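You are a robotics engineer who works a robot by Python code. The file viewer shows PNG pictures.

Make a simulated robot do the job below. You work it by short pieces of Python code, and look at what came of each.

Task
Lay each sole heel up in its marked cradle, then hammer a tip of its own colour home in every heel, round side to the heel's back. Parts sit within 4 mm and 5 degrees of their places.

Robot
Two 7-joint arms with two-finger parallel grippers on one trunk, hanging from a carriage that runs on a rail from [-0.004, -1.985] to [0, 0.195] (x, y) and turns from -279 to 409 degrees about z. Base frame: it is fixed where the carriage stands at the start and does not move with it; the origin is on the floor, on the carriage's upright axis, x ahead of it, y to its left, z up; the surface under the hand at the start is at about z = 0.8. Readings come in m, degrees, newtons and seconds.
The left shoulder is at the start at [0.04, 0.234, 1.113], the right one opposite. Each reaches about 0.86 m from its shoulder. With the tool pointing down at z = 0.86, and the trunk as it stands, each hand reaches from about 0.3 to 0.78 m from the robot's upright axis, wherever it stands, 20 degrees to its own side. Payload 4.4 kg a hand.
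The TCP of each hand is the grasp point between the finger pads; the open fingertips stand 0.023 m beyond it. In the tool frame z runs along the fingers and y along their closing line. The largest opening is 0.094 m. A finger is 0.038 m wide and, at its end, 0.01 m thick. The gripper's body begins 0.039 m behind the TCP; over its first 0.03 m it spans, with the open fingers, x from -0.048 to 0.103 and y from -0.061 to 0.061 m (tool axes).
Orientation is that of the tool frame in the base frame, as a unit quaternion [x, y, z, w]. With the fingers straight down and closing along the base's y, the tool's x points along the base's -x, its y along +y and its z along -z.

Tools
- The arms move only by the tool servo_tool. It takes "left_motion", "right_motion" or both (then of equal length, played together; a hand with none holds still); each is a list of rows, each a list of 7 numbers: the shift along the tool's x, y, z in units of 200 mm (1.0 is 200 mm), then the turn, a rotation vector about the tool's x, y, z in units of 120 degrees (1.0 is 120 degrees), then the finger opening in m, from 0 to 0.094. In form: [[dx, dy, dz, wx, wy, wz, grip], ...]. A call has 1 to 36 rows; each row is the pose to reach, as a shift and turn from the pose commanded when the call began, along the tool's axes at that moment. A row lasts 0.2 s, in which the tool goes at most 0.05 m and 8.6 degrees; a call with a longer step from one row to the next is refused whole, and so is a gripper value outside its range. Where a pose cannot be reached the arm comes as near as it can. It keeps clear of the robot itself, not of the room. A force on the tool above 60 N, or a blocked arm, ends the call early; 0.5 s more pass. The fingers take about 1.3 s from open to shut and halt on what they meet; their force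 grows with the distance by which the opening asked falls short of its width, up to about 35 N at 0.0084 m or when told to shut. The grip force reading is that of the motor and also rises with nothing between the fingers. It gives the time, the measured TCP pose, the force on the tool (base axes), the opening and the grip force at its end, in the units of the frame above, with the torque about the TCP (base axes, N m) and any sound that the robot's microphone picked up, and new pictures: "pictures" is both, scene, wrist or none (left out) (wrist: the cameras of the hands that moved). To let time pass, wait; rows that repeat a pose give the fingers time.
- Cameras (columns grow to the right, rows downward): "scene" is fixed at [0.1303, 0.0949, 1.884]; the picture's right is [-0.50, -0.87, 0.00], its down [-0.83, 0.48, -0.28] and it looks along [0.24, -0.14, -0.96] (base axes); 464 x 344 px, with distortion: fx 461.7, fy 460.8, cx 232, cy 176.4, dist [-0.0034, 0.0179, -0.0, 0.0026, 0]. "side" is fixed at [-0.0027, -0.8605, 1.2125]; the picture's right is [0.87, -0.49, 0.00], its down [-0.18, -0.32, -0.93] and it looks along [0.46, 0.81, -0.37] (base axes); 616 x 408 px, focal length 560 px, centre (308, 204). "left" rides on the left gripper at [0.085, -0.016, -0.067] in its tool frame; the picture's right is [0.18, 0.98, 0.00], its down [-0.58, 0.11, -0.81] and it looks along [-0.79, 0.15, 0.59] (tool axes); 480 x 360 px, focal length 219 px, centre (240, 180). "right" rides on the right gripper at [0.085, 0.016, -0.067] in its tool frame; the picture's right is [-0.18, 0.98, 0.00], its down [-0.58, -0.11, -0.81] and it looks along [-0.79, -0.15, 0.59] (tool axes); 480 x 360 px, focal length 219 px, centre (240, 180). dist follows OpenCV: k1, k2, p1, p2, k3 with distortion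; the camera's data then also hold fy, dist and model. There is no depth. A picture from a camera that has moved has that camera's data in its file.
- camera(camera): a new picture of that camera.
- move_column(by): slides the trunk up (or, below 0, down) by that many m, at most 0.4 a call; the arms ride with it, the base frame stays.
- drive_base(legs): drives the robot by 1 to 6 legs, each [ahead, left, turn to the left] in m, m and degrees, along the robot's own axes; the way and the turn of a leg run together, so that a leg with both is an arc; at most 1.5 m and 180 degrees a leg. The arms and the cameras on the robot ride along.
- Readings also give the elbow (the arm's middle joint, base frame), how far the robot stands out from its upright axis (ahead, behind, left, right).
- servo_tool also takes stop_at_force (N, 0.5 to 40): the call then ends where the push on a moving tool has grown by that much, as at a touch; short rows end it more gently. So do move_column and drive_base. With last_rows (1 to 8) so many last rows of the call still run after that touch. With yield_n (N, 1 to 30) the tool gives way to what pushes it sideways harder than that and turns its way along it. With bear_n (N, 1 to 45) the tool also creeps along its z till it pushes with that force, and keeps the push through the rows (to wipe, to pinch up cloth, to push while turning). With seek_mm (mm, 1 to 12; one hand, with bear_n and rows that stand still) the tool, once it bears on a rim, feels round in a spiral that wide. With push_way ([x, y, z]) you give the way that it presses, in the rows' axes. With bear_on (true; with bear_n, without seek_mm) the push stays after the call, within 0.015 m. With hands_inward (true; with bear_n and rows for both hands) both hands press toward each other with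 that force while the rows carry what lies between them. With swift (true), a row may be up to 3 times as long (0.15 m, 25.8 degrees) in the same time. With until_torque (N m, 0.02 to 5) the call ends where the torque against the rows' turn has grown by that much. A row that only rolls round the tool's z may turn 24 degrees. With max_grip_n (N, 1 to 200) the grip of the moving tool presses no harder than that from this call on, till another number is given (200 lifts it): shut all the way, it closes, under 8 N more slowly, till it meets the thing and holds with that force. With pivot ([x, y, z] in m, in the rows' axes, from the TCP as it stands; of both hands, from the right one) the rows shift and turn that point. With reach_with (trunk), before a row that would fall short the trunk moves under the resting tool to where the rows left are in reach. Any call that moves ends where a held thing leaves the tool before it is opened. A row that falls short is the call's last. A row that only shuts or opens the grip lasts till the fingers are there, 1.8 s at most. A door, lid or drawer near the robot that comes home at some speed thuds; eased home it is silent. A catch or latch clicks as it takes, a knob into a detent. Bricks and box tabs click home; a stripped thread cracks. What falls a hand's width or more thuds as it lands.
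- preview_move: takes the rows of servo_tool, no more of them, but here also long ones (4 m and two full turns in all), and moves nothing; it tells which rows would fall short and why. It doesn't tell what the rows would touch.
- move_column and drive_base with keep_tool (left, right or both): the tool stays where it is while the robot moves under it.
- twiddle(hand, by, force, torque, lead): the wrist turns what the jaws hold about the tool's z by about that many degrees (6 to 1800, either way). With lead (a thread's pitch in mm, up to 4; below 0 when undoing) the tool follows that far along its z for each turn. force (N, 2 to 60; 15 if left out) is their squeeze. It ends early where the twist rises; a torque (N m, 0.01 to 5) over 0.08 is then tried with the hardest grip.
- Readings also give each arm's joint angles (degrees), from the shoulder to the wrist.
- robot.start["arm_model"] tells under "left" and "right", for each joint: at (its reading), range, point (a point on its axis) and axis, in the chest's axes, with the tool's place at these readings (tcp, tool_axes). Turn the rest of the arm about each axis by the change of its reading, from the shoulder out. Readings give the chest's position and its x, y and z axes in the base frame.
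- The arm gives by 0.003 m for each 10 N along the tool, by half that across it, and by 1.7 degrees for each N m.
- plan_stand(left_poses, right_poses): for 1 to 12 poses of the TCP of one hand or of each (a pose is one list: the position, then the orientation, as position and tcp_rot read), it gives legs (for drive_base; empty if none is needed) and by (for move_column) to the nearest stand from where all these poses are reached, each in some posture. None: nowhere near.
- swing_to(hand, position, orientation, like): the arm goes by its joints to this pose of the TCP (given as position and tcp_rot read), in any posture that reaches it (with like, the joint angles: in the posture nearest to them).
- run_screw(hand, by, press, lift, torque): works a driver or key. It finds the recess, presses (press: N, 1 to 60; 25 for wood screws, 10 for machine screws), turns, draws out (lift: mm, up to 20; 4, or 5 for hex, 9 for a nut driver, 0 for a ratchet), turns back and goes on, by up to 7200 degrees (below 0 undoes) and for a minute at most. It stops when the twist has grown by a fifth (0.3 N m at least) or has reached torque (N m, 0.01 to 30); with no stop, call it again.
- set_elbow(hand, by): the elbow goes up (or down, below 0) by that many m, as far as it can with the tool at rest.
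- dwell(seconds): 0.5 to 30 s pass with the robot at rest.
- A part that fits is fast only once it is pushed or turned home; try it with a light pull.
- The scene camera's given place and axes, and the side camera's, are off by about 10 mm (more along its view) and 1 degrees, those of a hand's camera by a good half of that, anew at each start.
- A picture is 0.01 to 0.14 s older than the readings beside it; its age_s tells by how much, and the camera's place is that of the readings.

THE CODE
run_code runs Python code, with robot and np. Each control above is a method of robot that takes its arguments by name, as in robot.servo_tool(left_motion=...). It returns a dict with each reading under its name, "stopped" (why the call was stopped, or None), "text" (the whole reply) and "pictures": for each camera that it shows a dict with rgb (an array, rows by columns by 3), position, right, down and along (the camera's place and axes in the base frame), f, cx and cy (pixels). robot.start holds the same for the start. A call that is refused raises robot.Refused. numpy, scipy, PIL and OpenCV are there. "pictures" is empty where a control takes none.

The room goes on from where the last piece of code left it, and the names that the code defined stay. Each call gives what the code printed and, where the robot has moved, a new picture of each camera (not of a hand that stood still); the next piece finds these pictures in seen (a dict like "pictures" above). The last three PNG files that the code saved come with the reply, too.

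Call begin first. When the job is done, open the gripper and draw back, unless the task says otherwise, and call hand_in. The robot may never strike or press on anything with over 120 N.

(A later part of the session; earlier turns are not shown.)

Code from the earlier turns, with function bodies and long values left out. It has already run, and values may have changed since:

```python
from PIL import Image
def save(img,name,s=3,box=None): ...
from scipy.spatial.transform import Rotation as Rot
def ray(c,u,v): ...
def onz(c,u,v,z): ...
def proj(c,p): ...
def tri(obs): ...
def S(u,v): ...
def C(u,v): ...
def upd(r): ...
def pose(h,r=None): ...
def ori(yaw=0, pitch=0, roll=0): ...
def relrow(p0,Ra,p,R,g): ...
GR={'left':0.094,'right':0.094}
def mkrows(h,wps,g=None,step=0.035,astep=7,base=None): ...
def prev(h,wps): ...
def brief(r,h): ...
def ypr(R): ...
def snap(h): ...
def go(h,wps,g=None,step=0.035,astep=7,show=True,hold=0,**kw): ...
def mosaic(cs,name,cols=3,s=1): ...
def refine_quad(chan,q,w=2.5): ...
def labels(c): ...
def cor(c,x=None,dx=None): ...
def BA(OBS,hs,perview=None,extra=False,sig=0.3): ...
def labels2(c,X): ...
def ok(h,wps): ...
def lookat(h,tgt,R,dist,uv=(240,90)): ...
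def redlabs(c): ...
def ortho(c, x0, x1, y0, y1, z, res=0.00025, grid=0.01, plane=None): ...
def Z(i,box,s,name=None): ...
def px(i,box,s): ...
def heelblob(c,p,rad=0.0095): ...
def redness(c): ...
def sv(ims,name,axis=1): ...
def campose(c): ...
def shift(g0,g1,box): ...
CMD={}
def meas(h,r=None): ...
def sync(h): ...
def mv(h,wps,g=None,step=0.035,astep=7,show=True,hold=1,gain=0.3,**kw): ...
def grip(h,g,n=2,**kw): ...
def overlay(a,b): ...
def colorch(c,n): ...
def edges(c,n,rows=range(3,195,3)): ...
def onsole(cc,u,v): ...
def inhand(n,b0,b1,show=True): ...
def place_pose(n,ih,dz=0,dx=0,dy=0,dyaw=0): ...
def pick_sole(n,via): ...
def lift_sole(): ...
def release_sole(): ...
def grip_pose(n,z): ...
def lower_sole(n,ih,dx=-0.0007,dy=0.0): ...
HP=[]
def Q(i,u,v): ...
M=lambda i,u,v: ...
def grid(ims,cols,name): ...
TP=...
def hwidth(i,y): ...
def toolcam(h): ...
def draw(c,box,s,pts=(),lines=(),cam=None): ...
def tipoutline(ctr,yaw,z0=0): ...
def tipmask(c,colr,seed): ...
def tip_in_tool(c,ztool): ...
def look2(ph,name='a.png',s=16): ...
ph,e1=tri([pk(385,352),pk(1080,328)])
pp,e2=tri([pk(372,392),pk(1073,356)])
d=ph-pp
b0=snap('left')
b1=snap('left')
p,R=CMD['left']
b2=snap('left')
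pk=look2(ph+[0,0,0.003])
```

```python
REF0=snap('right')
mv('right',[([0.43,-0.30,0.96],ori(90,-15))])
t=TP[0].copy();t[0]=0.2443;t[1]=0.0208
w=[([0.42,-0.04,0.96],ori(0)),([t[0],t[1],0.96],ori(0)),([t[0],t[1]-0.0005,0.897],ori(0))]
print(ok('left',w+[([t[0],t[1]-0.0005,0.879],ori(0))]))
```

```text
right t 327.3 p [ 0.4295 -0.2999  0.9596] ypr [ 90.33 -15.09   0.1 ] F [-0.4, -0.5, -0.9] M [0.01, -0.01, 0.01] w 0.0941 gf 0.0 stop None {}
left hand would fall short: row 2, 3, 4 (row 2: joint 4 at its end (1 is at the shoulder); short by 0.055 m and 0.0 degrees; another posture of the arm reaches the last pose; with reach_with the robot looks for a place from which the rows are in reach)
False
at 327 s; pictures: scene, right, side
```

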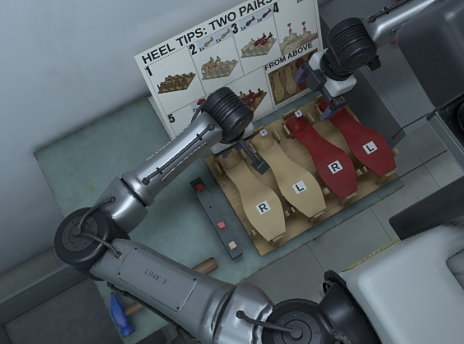

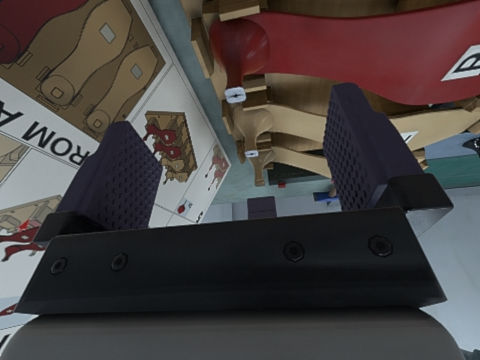

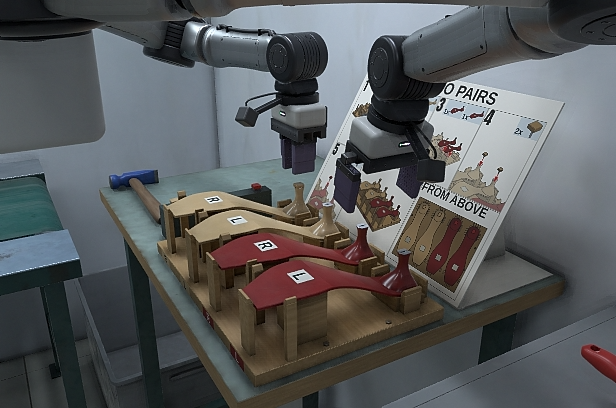

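```python
r=upd(robot.move_column(by=0.14));print(r['chest position']);sync('left');sync('right')
w=[([0.40,-0.02,0.96],ori(0)),([t[0],t[1],0.94],ori(0)),([t[0],t[1]-0.0005,0.897],ori(0))]
if ok('left',w+[([t[0],t[1]-0.0005,0.879],ori(0)),([t[0],t[1],0.94],ori(0)),([0.431,-0.168,0.95],ori(0)),([0.431,-0.168,0.905],ori(0))]):
    mv('left',w,g=0.026,step=0.022,hold=3)
    c=snap('left');zt=campose(c)[0][2]-0.864;ti=tip_in_tool(c,zt);print(zt,ti)
    Image.fromarray(draw(c,np.array([190,70,310,170]),9,lines=[tipoutline([0,0.0007,zt],180)],cam=toolcam('left'))).save('a.png')
```

```text
[0.0001, -0.2006, 1.373]
left t 333.8 p [0.243  0.0213 0.8984] ypr [-0.07 -0.04 -0.21] F [0.2, -1.5, -0.4] M [-0.01, 0.01, 0.01] w 0.0262 gf 0.1 stop None {}
0.0343206511811015 {'xfar': np.float64(-0.009562087575605754), 'y': np.float64(0.0003516692928908242), 'w': np.float64(0.014867877271647107), 'ang': np.float64(-0.7692500891041185)}
at 334 s; pictures: scene, right, left, side, a.png
```

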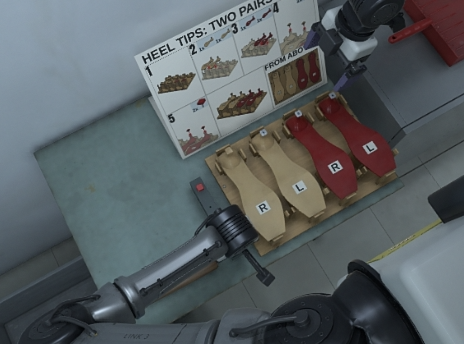

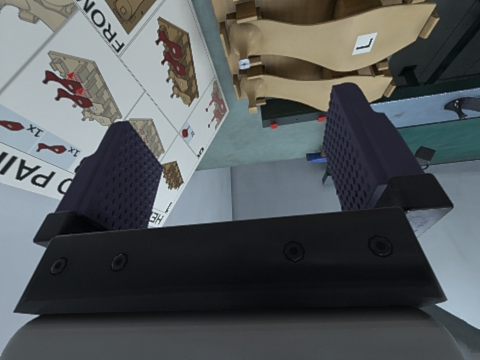

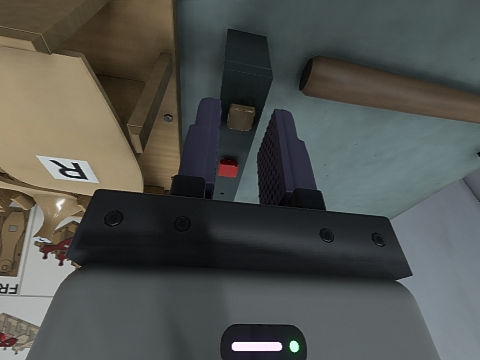

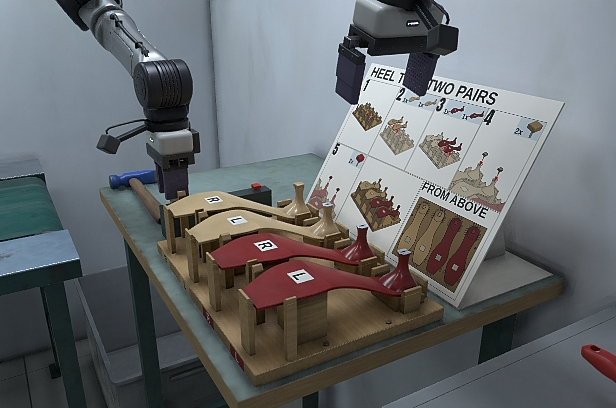

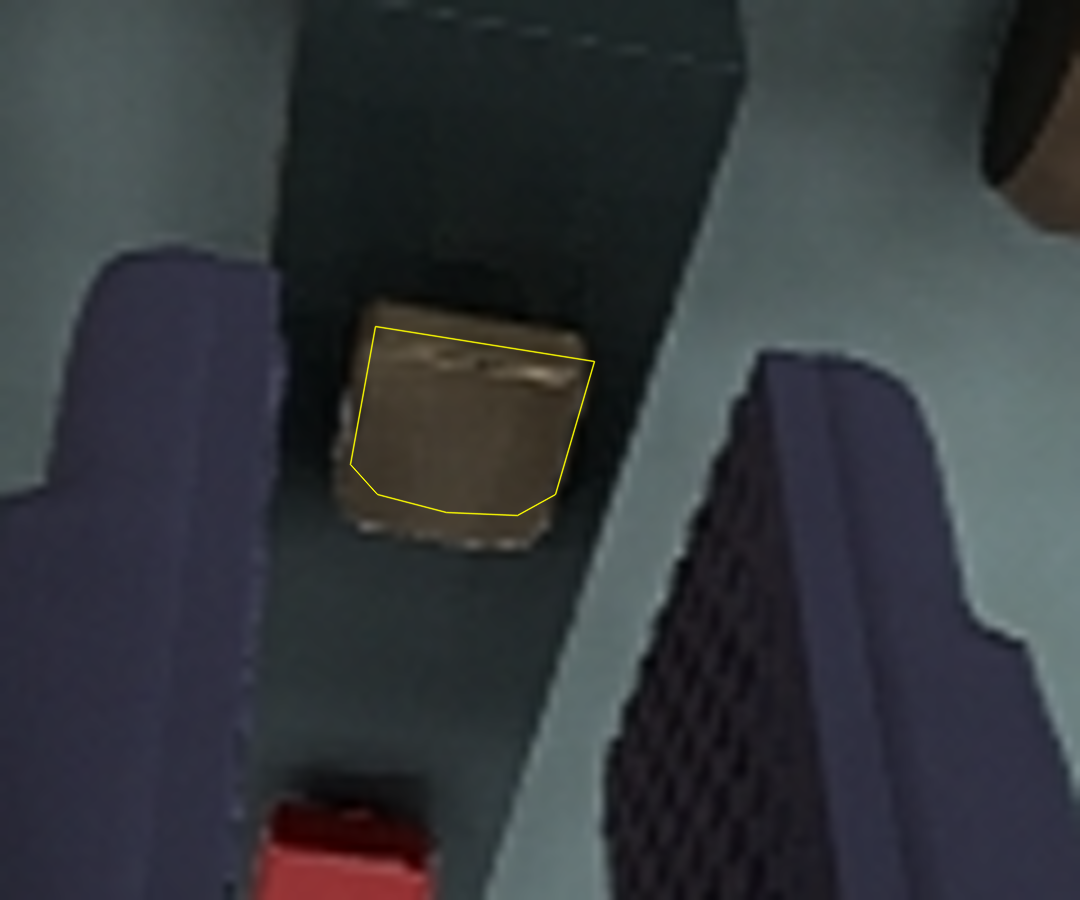

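```python
def take_tip(dz=-0.0165,lat=0.0):
    p,R=CMD['left']
    r=mv('left',[(p+R.apply([0,lat,-dz]),R)],step=0.002,stop_at_force=3,hold=2,gain=0)
    if r['stopped']: return None
    b0=snap('left');ti=tip_in_tool(b0,0.0165);print(ti)
    if abs(ti['y']-0.0009)>0.0006:
        p,R=CMD['left'];mv('left',[(p+R.apply([0,(ti['y']-0.0009)*0.8,0]),R)],hold=2,gain=0)
        b0=snap('left');print(tip_in_tool(b0,0.0165))
    grip('left',0.0,max_grip_n=15);b1=snap('left')
    p,R=CMD['left']
    r=mv('left',[(p+[0,0,0.020],R)],step=0.0015,stop_at_force=5,hold=1)
    b2=snap('left')
    if not r['stopped']: mv('left',[(p+[0,0,0.065],R)],step=0.015)
    b3=snap('left')
    grid([(Z(b,(200,85,290,165),7).astype(float)*1.8).clip(0,255).astype(np.uint8) for b in(b0,b1,b2,b3)],2,'a.png')
    return b2
b2=take_tip()
```

```text
left t 336.2 p [0.2442 0.0208 0.8818] ypr [-0.1  -0.03 -0.22] F [0.3, 0.3, 0.1] M [0.02, 0.03, 0.03] w 0.0262 gf 0.0 stop None {}
{'xfar': np.float64(-0.00833349244844106), 'y': np.float64(0.0005039892689458589), 'w': np.float64(0.014659480827173381), 'ang': np.float64(-0.7587019913458143)}
left t 337.8 p [0.2436 0.0197 0.881 ] ypr [ 0.   -0.23  0.23] F [0.0, -0.5, 0.4] M [-0.01, -0.01, 0.01] w 0.0142 gf 13.2 stop None
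left t 341.0 p [0.2432 0.0209 0.9011] ypr [-0.1  -0.28  0.22] F [0.0, 0.0, -0.2] M [0.0, 0.03, -0.01] w 0.0142 gf 13.7 stop None {}
left t 342.1 p [0.2456 0.0217 0.9466] ypr [-0.06  0.33  0.05] F [1.0, 0.2, -0.1] M [0.01, -0.01, 0.0] w 0.0142 gf 14.3 stop None {}
at 342 s; pictures: scene, left, side, a.png
```

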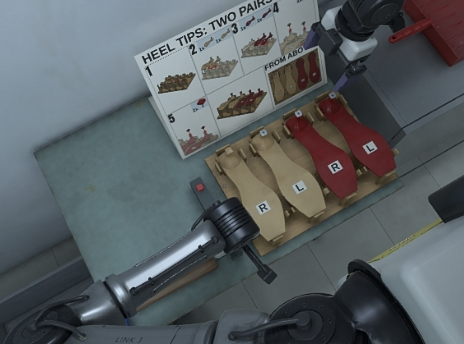

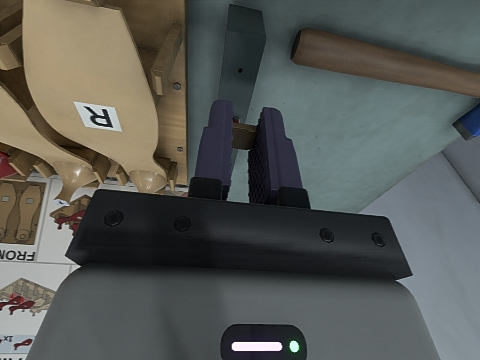

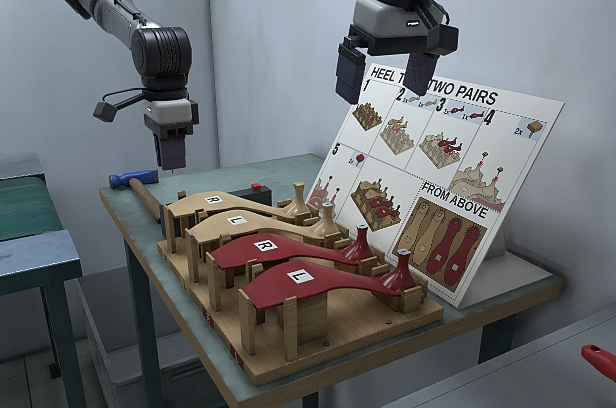

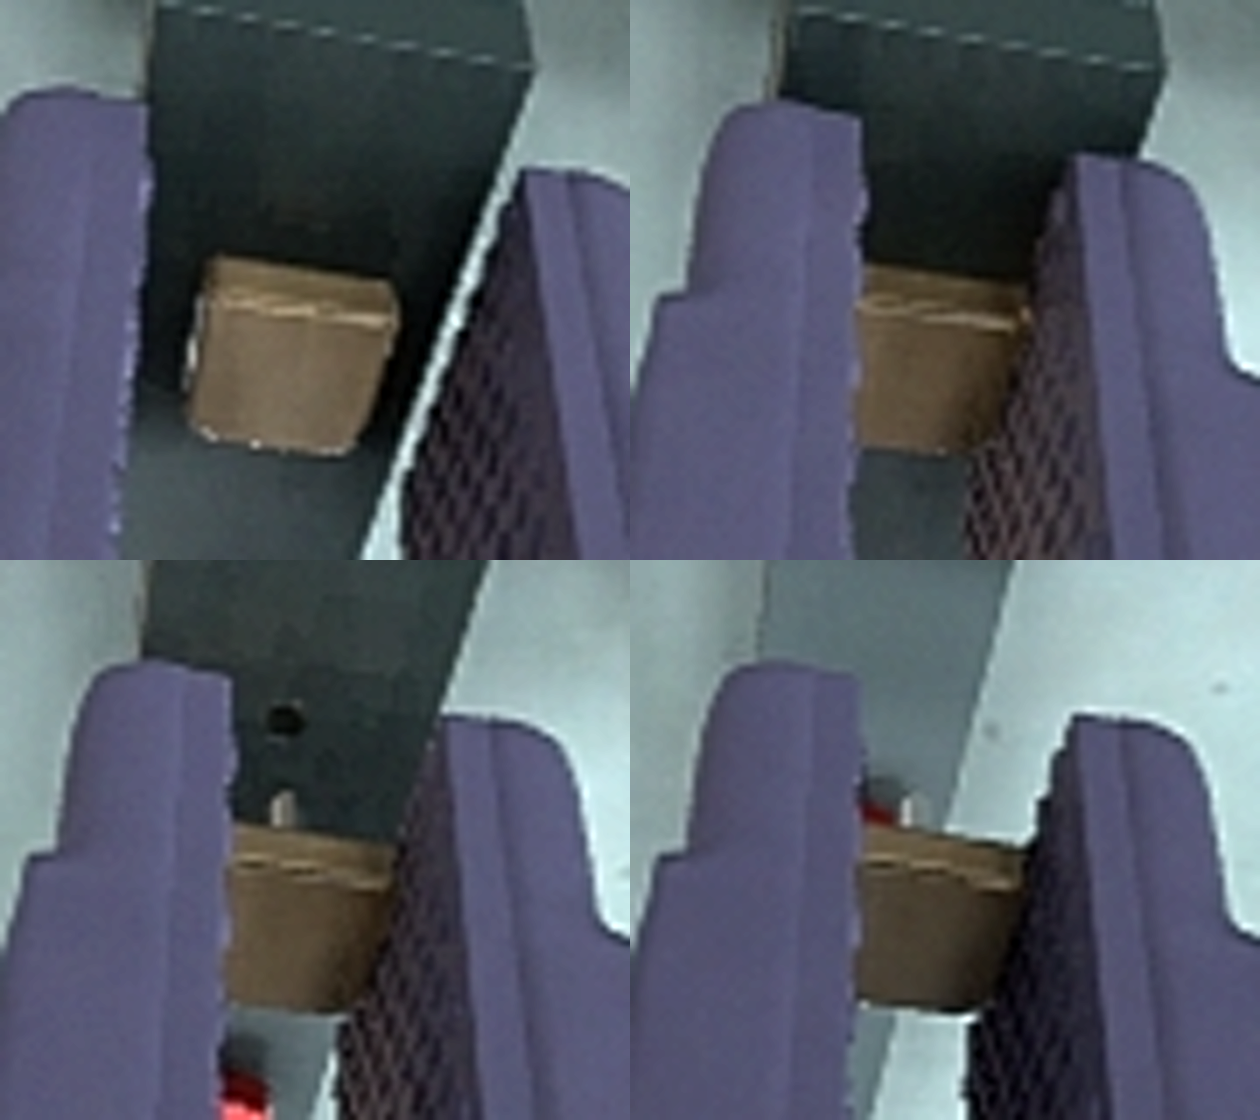

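```python
def over_heel(k,hz=0.927):
    h=HP[k];p,R=CMD['left']
    w=[([p[0],p[1],0.965],None),([h[0],h[1]-0.0003,0.965],ori(0)),([h[0],h[1]-0.0003,hz+0.01],ori(0))]
    w2=[([0.43,h[1]-0.22,0.98],ori(90,-15)),([0.43,h[1]-0.13,0.94],ori(90,-15))]
    if not(ok('left',w)): return
    mv('right',w2[:1],hold=1)
    mv('left',w,step=0.025,hold=2)
    if ok('right',w2[1:]): mv('right',w2[1:],hold=3)
    mv('left',[([h[0],h[1]-0.0003,hz],ori(0))],step=0.002,stop_at_force=3,hold=3,gain=0)
over_heel(1,0.9255)
pk=look2(HP[1])
```

```text
Traceback (most recent call last):
  File "code67", line 11, in <module>
    over_heel(1,0.9255)
    ~~~~~~~~~^^^^^^^^^^
  File "code67", line 6, in over_heel
    if not(ok('left',w)): return
           ~~^^^^^^^^^^
  File "code11", line 5, in ok
    rows=[relrow(p0,Ra,p,R,GR[h]) for p,R in wps]
          ~~~~~~^^^^^^^^^^^^^^^^^
  File "code3", line 16, in relrow
    return list(Ra.inv().apply(np.array(p)-p0)/0.2)+list(np.degrees((Ra.inv()*R).as_rotvec())/120)+[float(g)]
                                                                     ~~~~~~~~^~
IndexError: Index out of bounds (axis 0)
at 342 s; pictures: none, as the robot has not moved
```

```python
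def ok(h,wps):
    p0,Ra=pose(h);rows=[];Rl=Ra
    for p,R in wps:
        Rl=Rl if R is None else R;rows.append(relrow(p0,Ra,p,Rl,GR[h]))
    t=robot.preview_move(**{h+'_motion':rows})['text']
    if 'every row is in reach' not in t: print(t);return False
    return True
over_heel(1,0.9255)
pk=look2(HP[1])
```

```text
right t 343.5 p [ 0.4309 -0.3895  0.9787] ypr [ 89.78 -14.86  -0.28] F [0.3, 0.5, 0.1] M [0.04, 0.0, 0.0] w 0.0941 gf 0.1 stop None {}
left t 346.9 p [ 0.4309 -0.1685  0.9361] ypr [-0.09 -0.13 -0.14] F [-0.5, 0.2, -0.5] M [-0.01, -0.02, -0.02] w 0.0142 gf 13.7 stop None {}
right t 348.2 p [ 0.431  -0.2961  0.941 ] ypr [ 89.79 -14.93  -0.32] F [0.0, -0.6, -0.6] M [0.0, 0.0, 0.01] w 0.0941 gf 0.1 stop None {}
left t 350.1 p [ 0.4307 -0.1674  0.9248] ypr [-0.02 -0.06 -0.16] F [-0.6, -0.2, -0.2] M [0.0, 0.01, 0.01] w 0.0142 gf 13.3 stop None {}
at 350 s; pictures: scene, right, left, side, a.png
```

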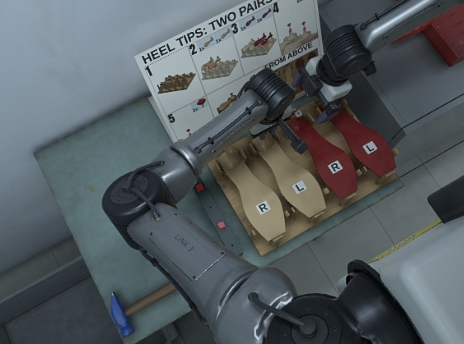

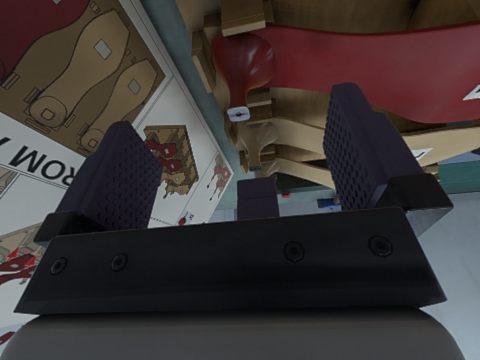

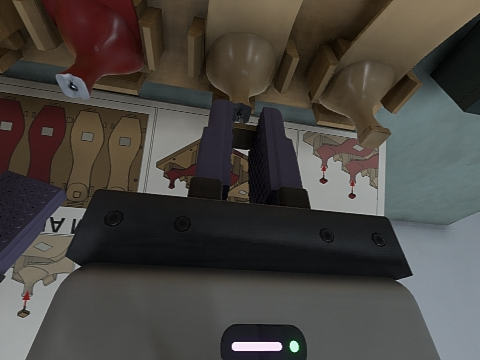

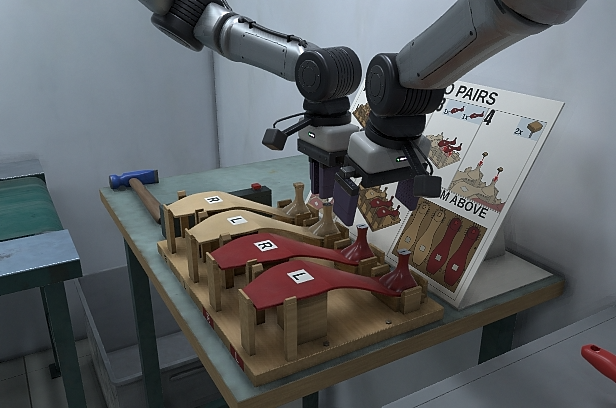

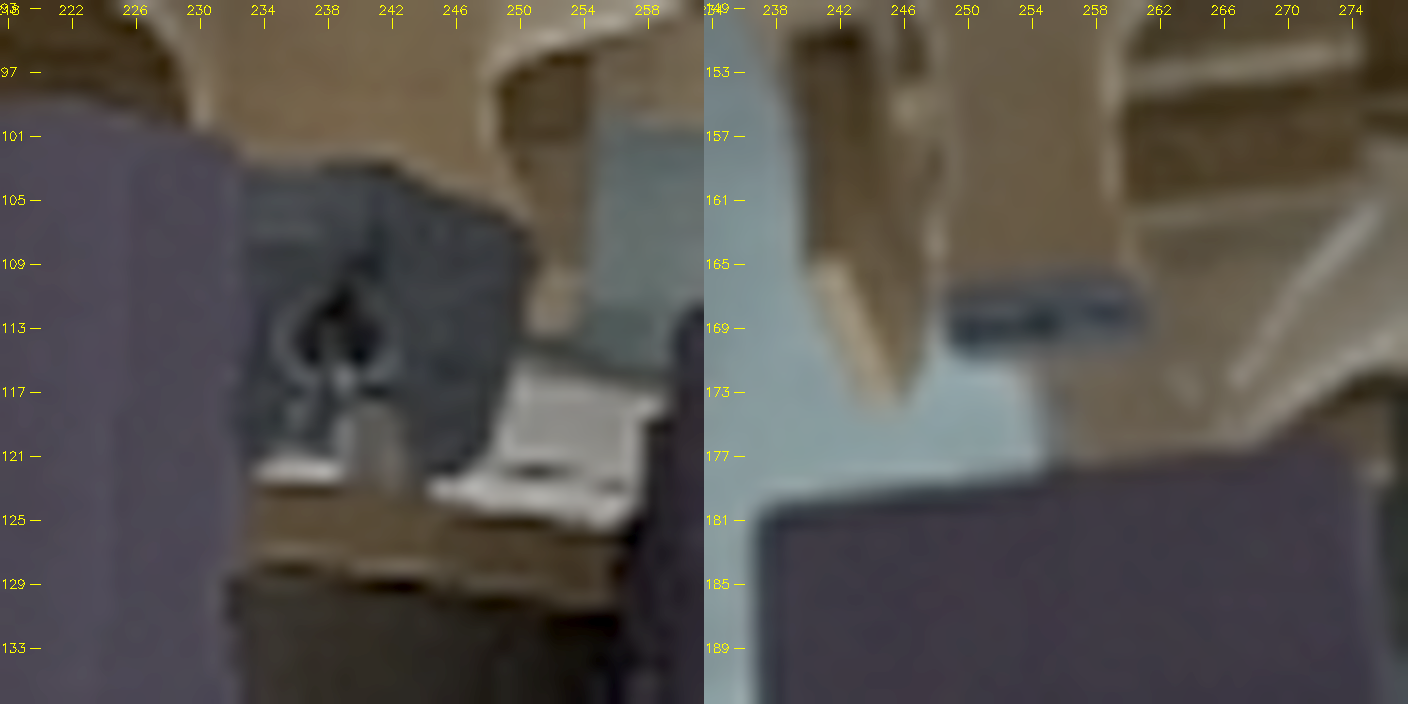

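```python
def offs(hl,hr,pl,pr):
    ph,e1=tri([pk(*hl),pk(*hr)]);pp,e2=tri([pk(*pl),pk(*pr)]);d=ph-pp;print(ph,e1,pp,e2,d*1000);return ph,d
ph,d=offs((338,335),(1045,318),(372,402),(1047,375))
p,R=CMD['left']
mv('left',[(p+[d[0]*0.8,d[1]*0.9,d[2]+0.0022],R)],step=0.001,hold=3,gain=0)
pk=look2(ph)
```

```text
[ 0.4319 -0.1681  0.8847] [0.17, 0.17] [ 0.4322 -0.1667  0.8883] [0.1, 0.1] [-0.2312 -1.419  -3.559 ]
left t 351.2 p [ 0.4312 -0.1691  0.9241] ypr [-0.04 -0.03 -0.19] F [0.4, -1.0, 0.1] M [-0.01, 0.02, 0.02] w 0.0142 gf 13.2 stop None {}
at 351 s; pictures: scene, side, a.png
```

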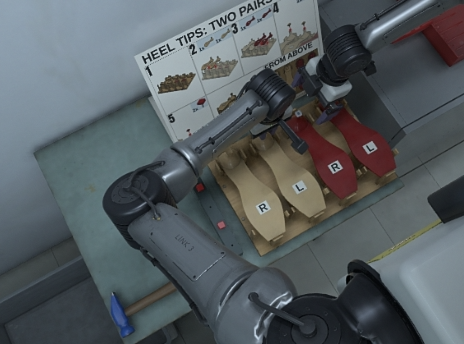

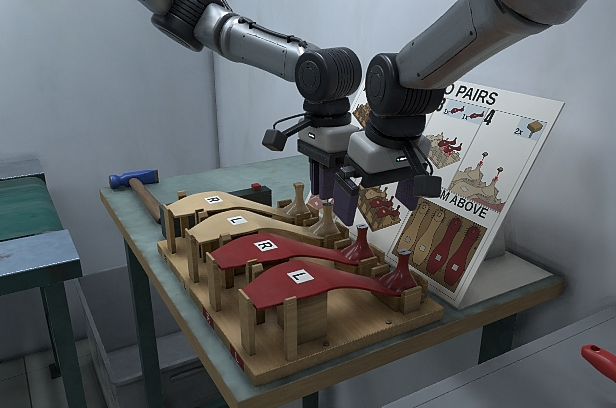

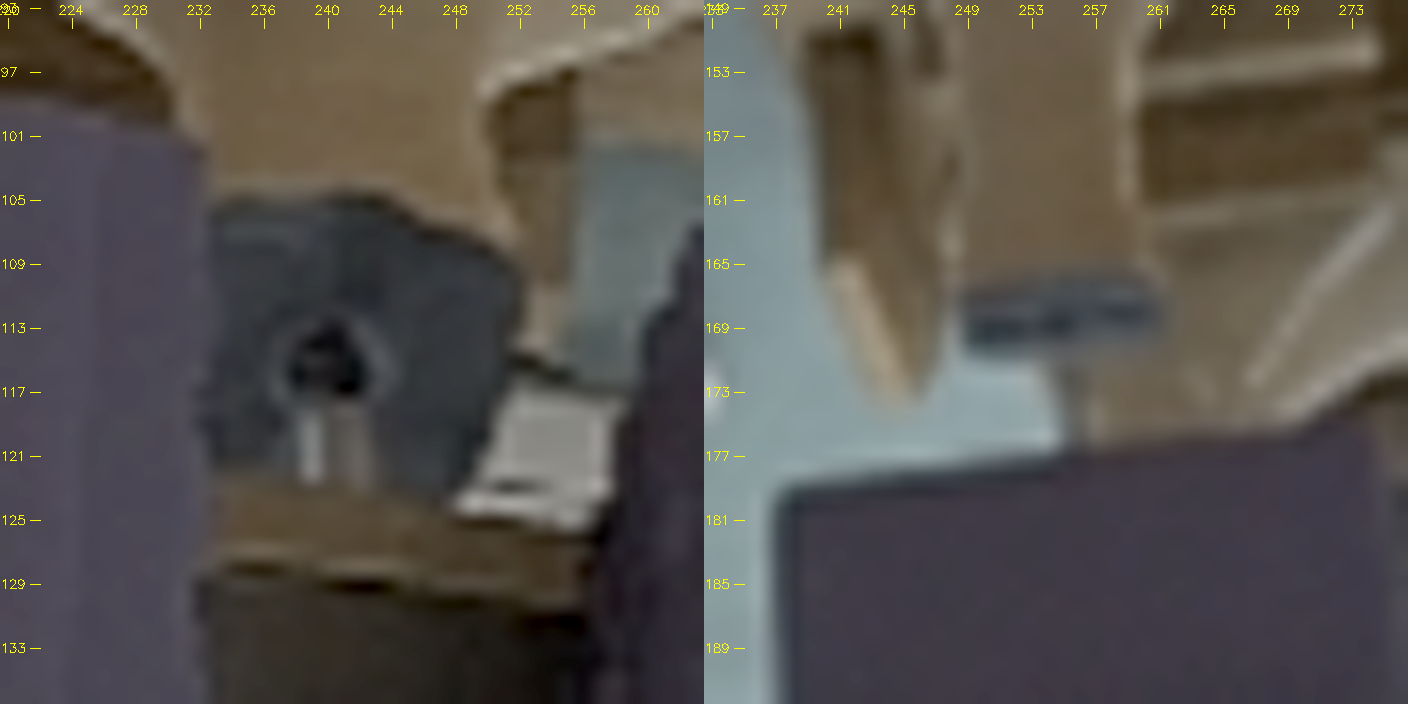

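```python
ph,d=offs((330,363),(1062,318),(338,402),(1064,358))
p,R=CMD['left'];p=p+[d[0]*0.6,d[1]*0.8,0];print(p)
r=mv('left',[(p,R),(p+[0,0,-0.0165],R)],step=0.0005,stop_at_force=3,hold=1,gain=0)
pk=look2(ph)
```

```text
[ 0.4322 -0.1693  0.8857] [0.78, 0.78] [ 0.4321 -0.169   0.8884] [0.57, 0.57] [ 0.0575 -0.3335 -2.6652]
[ 0.4307 -0.1694  0.9241]
left t 358.4 p [ 0.431  -0.1677  0.9075] ypr [-0.02 -0.03 -0.18] F [0.2, 1.1, 0.2] M [0.03, 0.0, 0.02] w 0.0142 gf 13.7 stop None {}
at 358 s; pictures: scene, left, side, a.png
```

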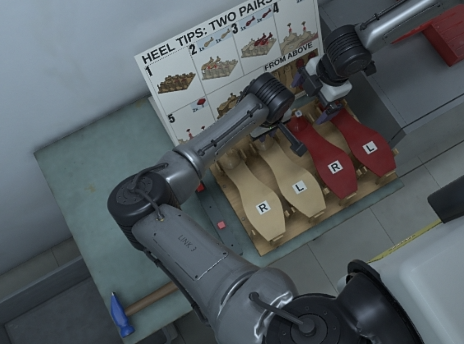

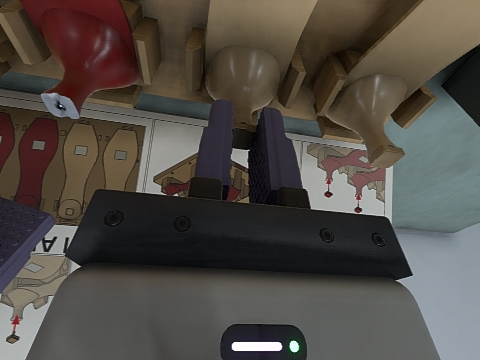

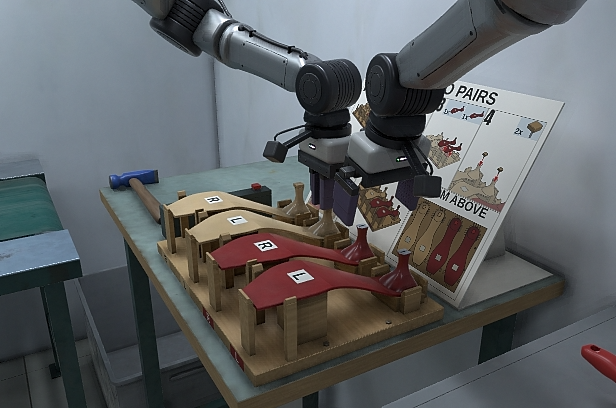

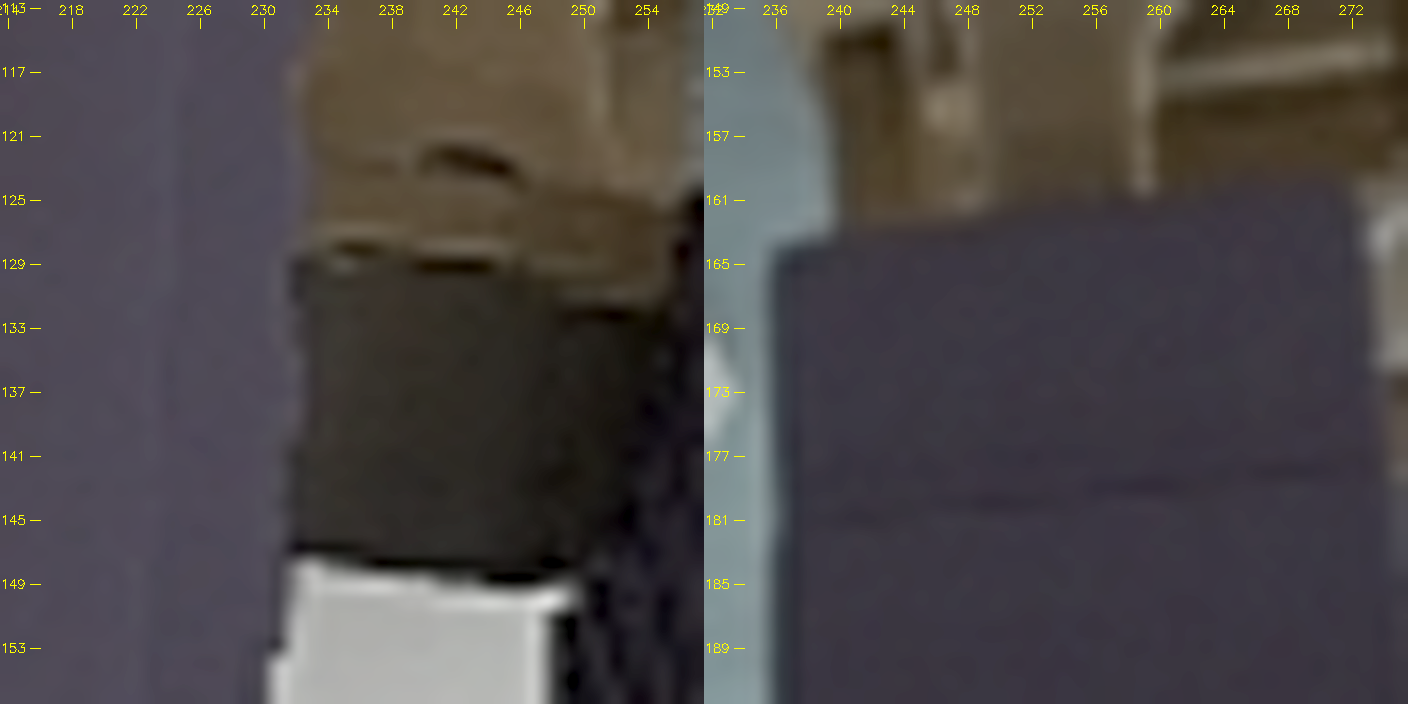

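```python
b0=snap('left');grip('left',0.026,n=2);b1=snap('left')
p,R=CMD['left']
mv('left',[(p+[0,0,0.03],R)],step=0.006,hold=1)
b2=snap('left')
grid([(255*(Z(b,(210,85,280,160),7)/255)**0.7).clip(0,255).astype(np.uint8) for b in(b0,b1,b2)],3,'b.png')
mv('left',[(p+[0,0,0.06],R),([0.42,0.08,0.98],ori(-40)),([0.43,0.09,0.96],ori(-90,-25))],g=0.094)
v=lookat('left',HP[0]+[0,0,0.002],ori(-90,-30),0.155,(225,172));print(v[0])
if ok('left',[v]): mv('left',[v],step=0.012,stop_at_force=4,hold=3)
a=snap('left');save(a['rgb'][::-1,::-1],'a.png',3)
```

```text
left t 359.4 p [ 0.4311 -0.1689  0.9081] ypr [-0.11 -0.   -0.11] F [0.2, 0.3, -0.1] M [0.02, -0.02, 0.06] w 0.0262 gf 0.1 stop None
left t 360.8 p [ 0.4305 -0.1702  0.9375] ypr [-0.02 -0.1  -0.2 ] F [-0.2, -0.2, -0.5] M [-0.02, 0.02, 0.02] w 0.0262 gf 0.1 stop None {}
left t 364.7 p [0.4298 0.0901 0.9597] ypr [-89.93 -24.75   0.04] F [0.1, -1.0, -0.4] M [-0.01, 0.01, 0.03] w 0.0939 gf 0.0 stop None {}
[ 0.4351 -0.0293  0.8935]
left t 371.0 p [ 0.4357 -0.0283  0.8935] ypr [-89.86 -29.87  -0.07] F [-0.1, 0.4, -0.7] M [0.0, 0.0, 0.03] w 0.0939 gf 0.1 stop None {}
at 371 s; pictures: scene, left, side, b.png, a.png
```

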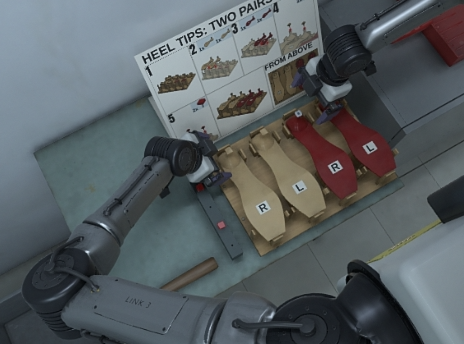

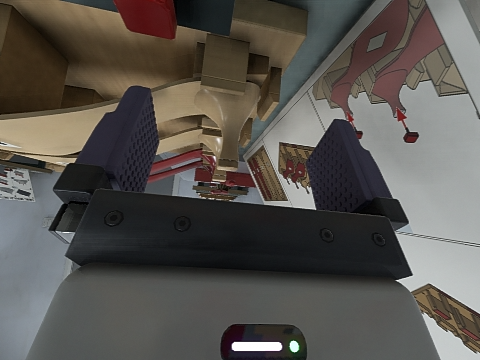

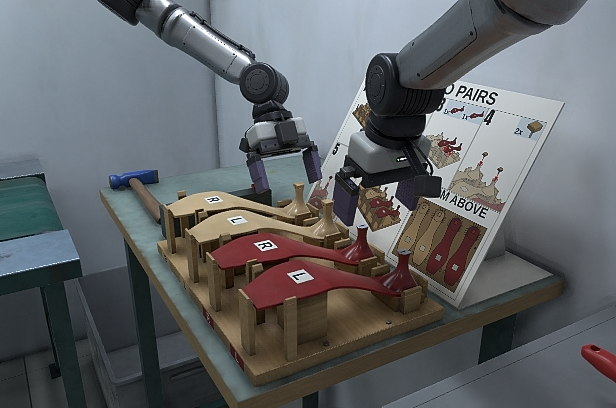

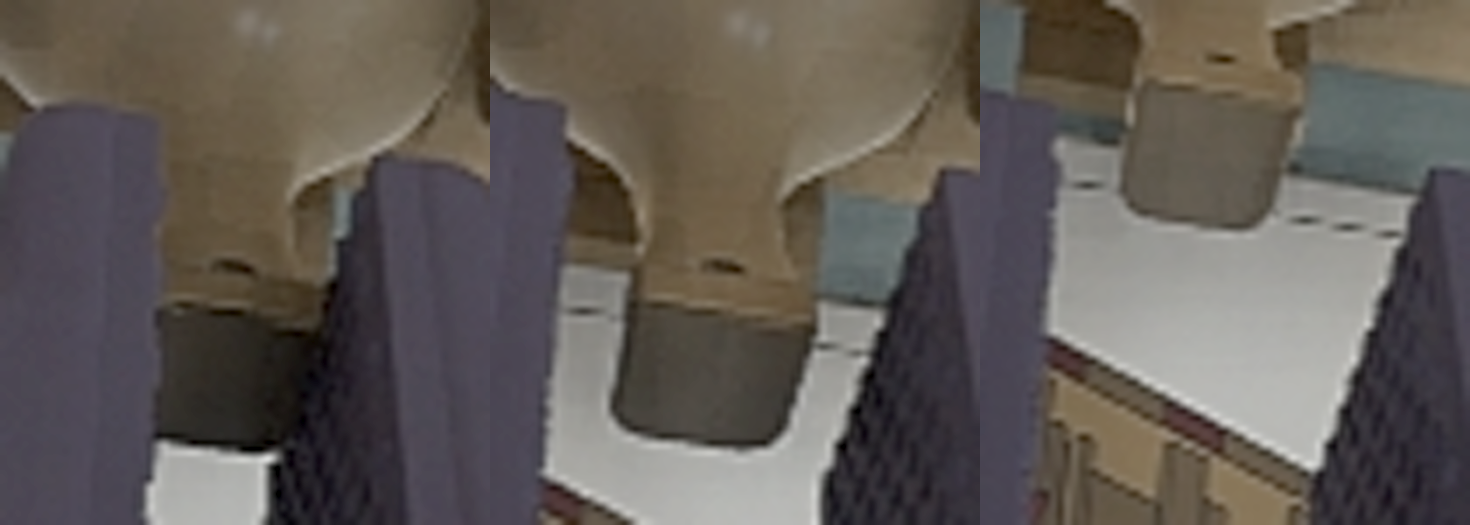

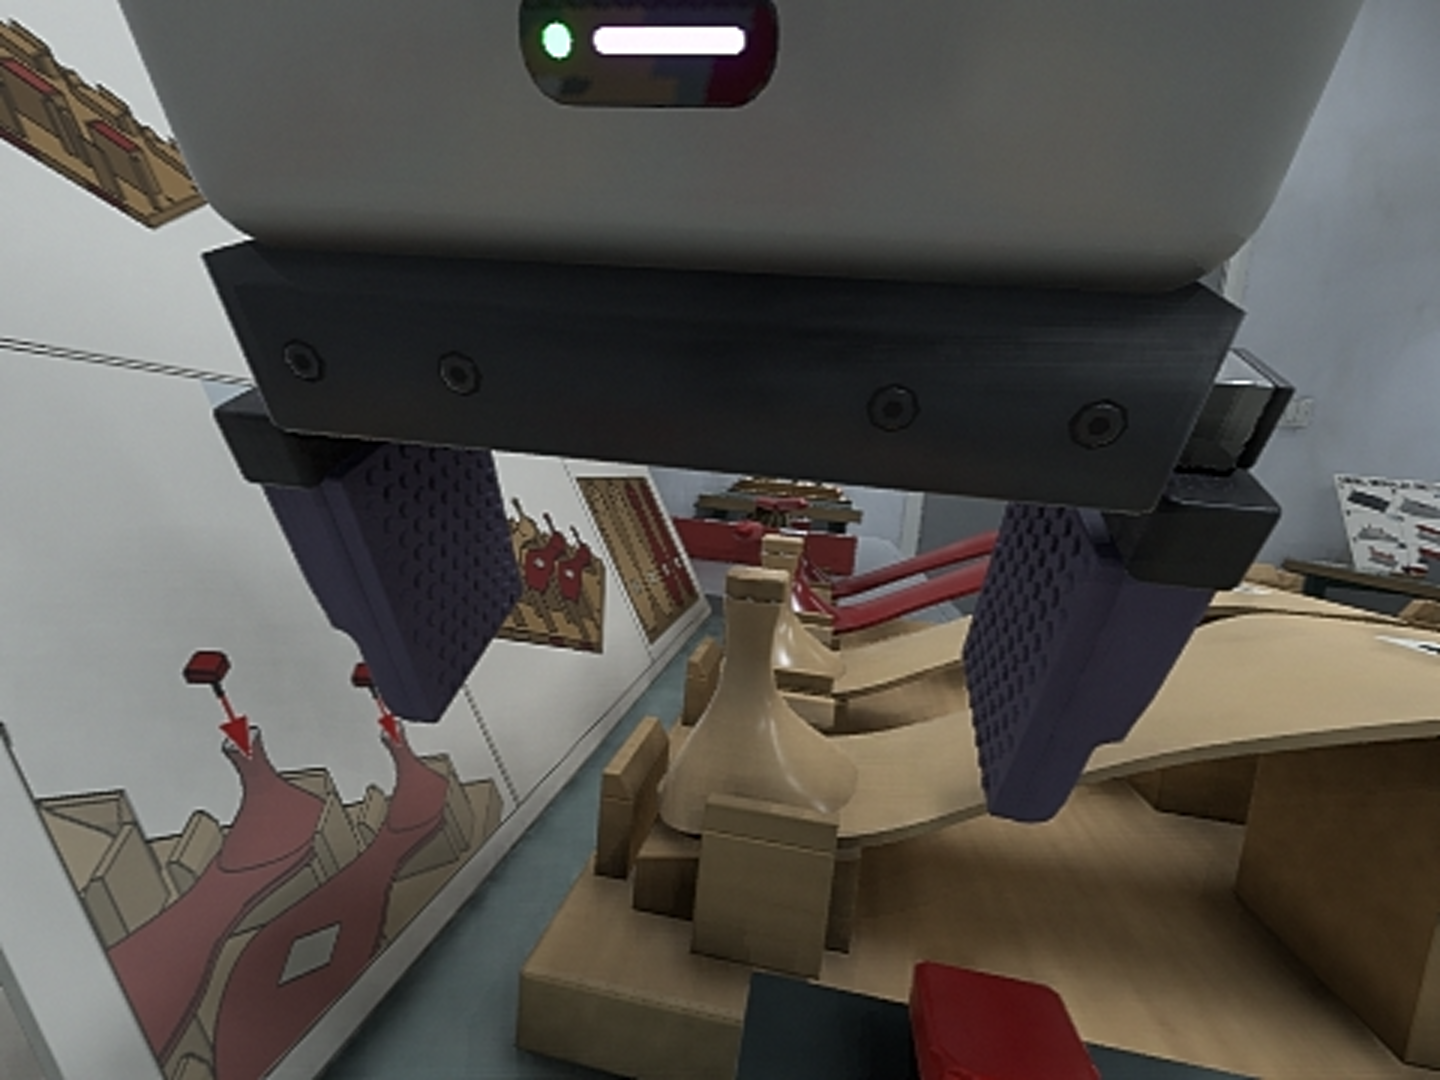

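```python
GAP0=a;GAPV=v
Image.fromarray(Z(a,(205,148,250,188),22)[::-1,::-1]).save('a.png')
mv('left',[(v[0]+[0,0.02,0.06],v[1]),([0.38,0.15,0.99],ori(-60))],step=0.02)
mv('right',[([0.43,-0.33,1.0],ori(90,-15))])
# hammer pick: heading +90, lever 0.068
HC=np.array([0.2372,0.3135,0.8135])
Rp=ori(90)
Rs=Rot.from_euler('z',-90,degrees=True)*Rot.from_euler('y',-90,degrees=True)*Rp
print(Rs.as_matrix())
lev=0.068
pk0=np.array([0.2372,0.3135-lev,0.8235])
def strike_pose(k,h,lev=lev): return np.array([HP[k][0]-lev,HP[k][1]+0.011,0.8905+0.048+h]),Rs
w=[([0.33,0.22,0.98],ori(20)),(pk0+[0,0,0.1],Rp),(pk0,Rp),(pk0+[0,0,0.15],Rp),([0.35,0.15,1.05],ori(0)),([0.36,0.05,1.05],Rs),strike_pose(0,0.1),strike_pose(0,-0.01),strike_pose(1,0.1),strike_pose(1,-0.01)]
print(ok('left',w))
print(robot.plan_stand(left_poses=[list(p)+list(R.as_quat()) for p,R in [strike_pose(0,0.1),strike_pose(0,-0.01),strike_pose(1,0.1),strike_pose(1,-0.01)]])['text'])
```

```text
left t 374.2 p [0.3797 0.1503 0.9907] ypr [-59.84   0.21   0.11] F [1.1, -0.1, 0.6] M [0.0, 0.02, -0.01] w 0.0939 gf 0.0 stop None {}
right t 375.3 p [ 0.4301 -0.3294  1.0003] ypr [ 89.73 -15.19   0.11] F [0.2, -1.0, -0.5] M [-0.01, 0.0, 0.03] w 0.0941 gf 0.0 stop None {}
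[[-1.  0.  0.]
 [-0.  0. -1.]
 [-0. -1. -0.]]
True
legs: []
by: 0.0
at 375 s; pictures: scene, right, left, side, a.png
```

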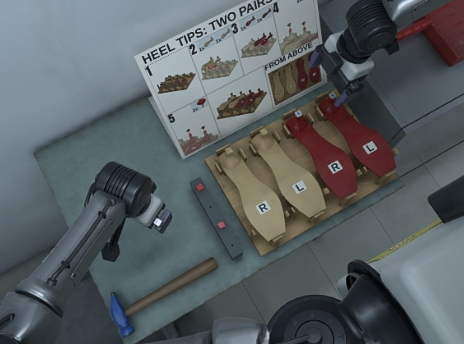

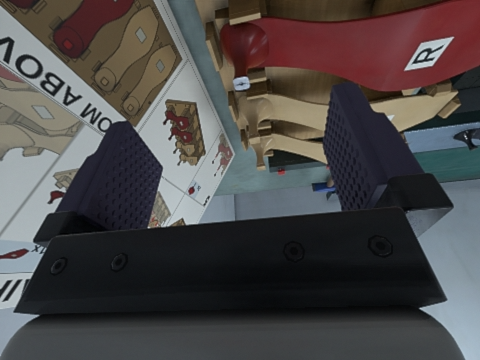

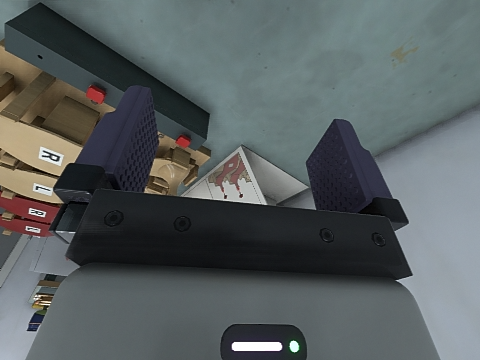

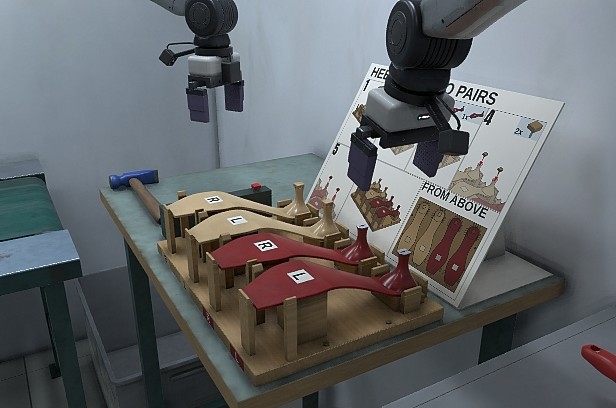

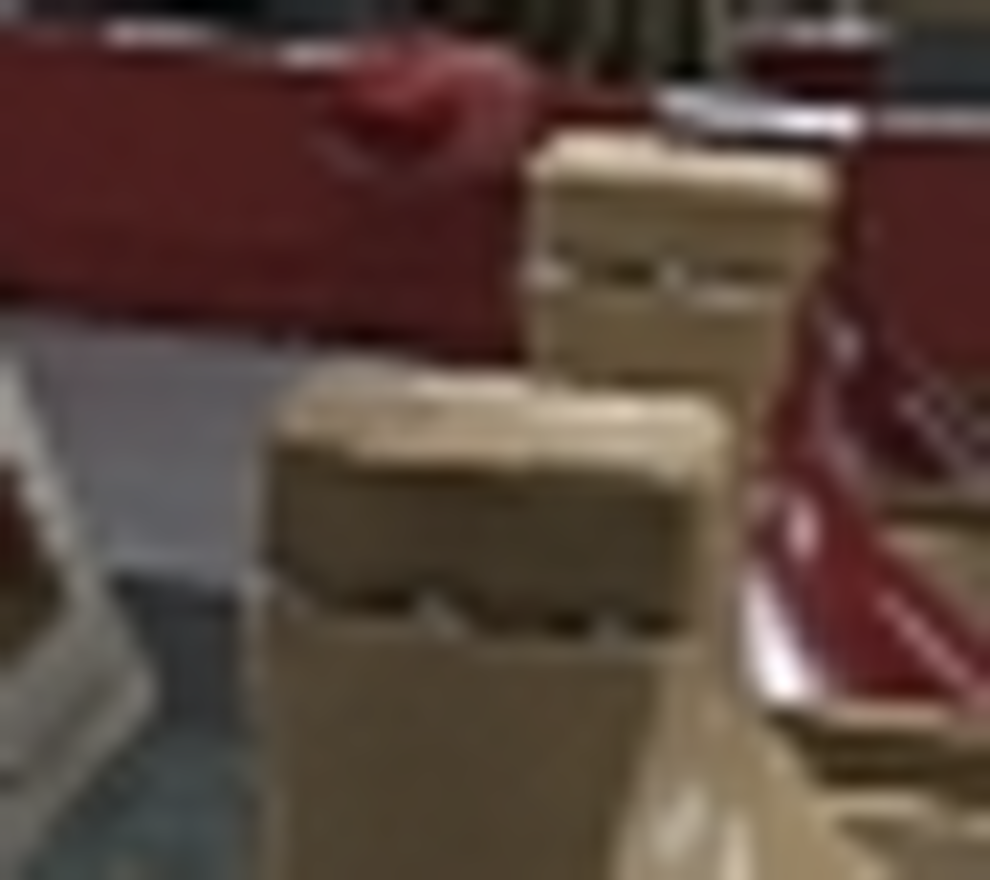

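```python
pk0=np.array([0.2368,0.2455,0.8235])
w=[([0.33,0.22,0.98],ori(20)),(pk0+[0,0,0.12],Rp)]
mv('left',w,g=0.05,hold=2)
mv('left',[(pk0+[0,0,0.04],Rp)],step=0.015,hold=2)
r=mv('left',[(pk0,Rp)],step=0.003,stop_at_force=3,hold=2)
a=snap('left');print(r['left_elbow'],r['left_joint angles'])
Image.fromarray(ortho(a,0.18,0.31,0.18,0.34,0.8135,res=0.0002)).save('a.png')
```

```text
left t 380.2 p [0.2379 0.2453 0.9432] ypr [90.07  0.03  0.01] F [0.4, 0.4, 0.0] M [0.0, 0.04, -0.01] w 0.0504 gf 0.0 stop None {}
left t 382.0 p [0.2367 0.2461 0.8634] ypr [89.98  0.05 -0.  ] F [0.4, -0.8, -1.1] M [0.01, 0.01, 0.04] w 0.0504 gf 0.0 stop None {}
left t 385.4 p [0.2364 0.2457 0.8238] ypr [89.92  0.01  0.  ] F [-0.6, 0.3, -0.5] M [0.01, 0.04, 0.01] w 0.0504 gf 0.1 stop None {}
[0.1172, 0.383, 1.254] [36.7, 73.6, -101.7, 104.4, 44.6, -37.8, 145.7]
at 385 s; pictures: scene, left, side, a.png
```

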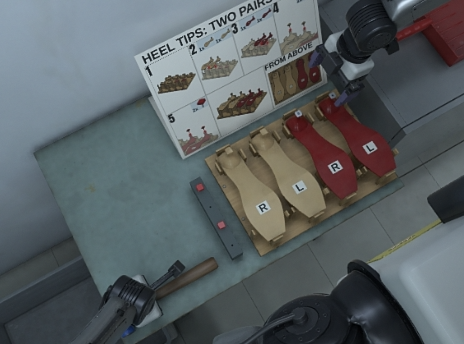

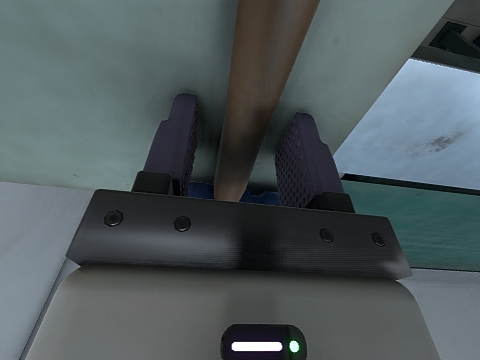

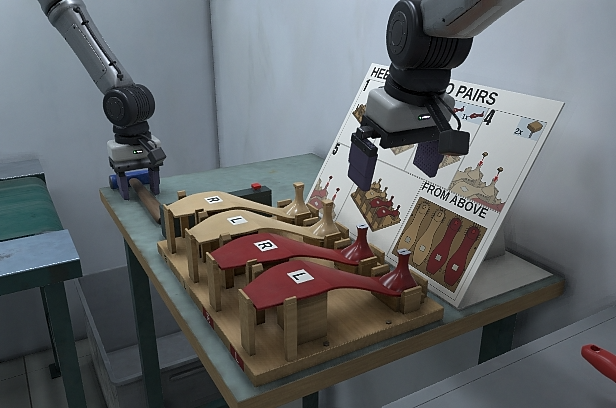

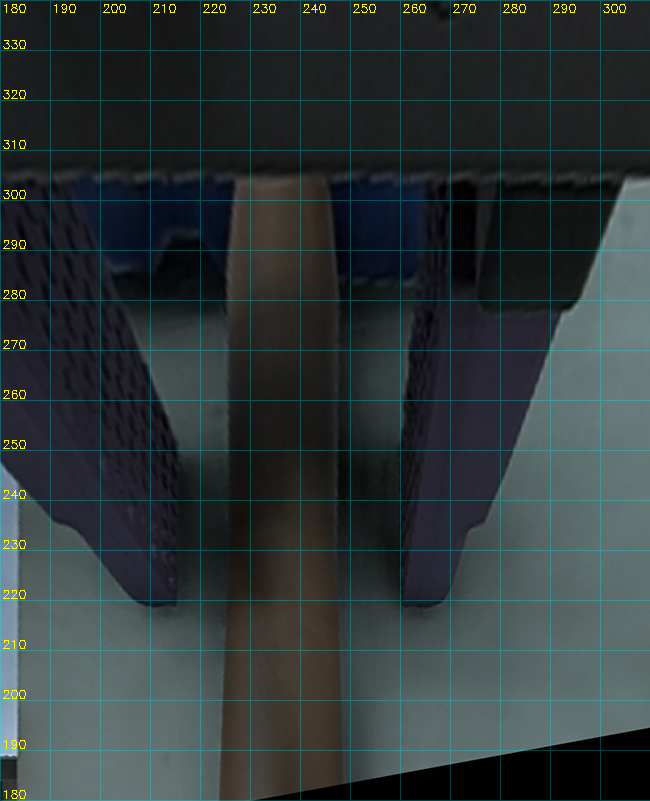

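```python
HPICK=CMD['left'];S_before=snap('scene')
r=upd(robot.dwell(seconds=1.5));brief(r,'left')
hb0=snap('left');grip('left',0.0,max_grip_n=200);hb1=snap('left')
p,R=CMD['left']
mv('left',[(p+[0,0,0.02],R)],step=0.003,hold=2)
r=upd(robot.dwell(seconds=2));brief(r,'left')
hb2=snap('left')
sv([Z(overlay(hb0['rgb'],hb1['rgb']) if 0 else {'rgb':overlay(x['rgb'],y['rgb'])},(140,0,360,220),3.5) for x,y in[(hb0,hb1),(hb1,hb2)]],'a.png')
```

```text
left t 386.9 p [0.2361 0.2468 0.8241] ypr [90.  0.  0.] F [-0.6, -0.7, 0.7] M [-0.01, -0.02, 0.02] w 0.0504 gf 0.0 stop None
left t 388.1 p [0.2362 0.2468 0.8241] ypr [90.  0.  0.] F [0.4, 0.1, 0.9] M [0.1, 0.06, -0.01] w 0.0231 gf 34.6 stop None
left t 390.0 p [0.2364 0.2454 0.846 ] ypr [89.98  0.25  0.13] F [-2.4, 0.2, -2.7] M [-0.12, -0.01, 0.1] w 0.0231 gf 34.6 stop None {}
left t 392.0 p [0.2353 0.2457 0.8445] ypr [89.92  0.24  0.08] F [-0.4, 0.0, -3.3] M [-0.08, 0.05, -0.02] w 0.0227 gf 35.1 stop None
at 392 s; pictures: scene, left, side, a.png
```

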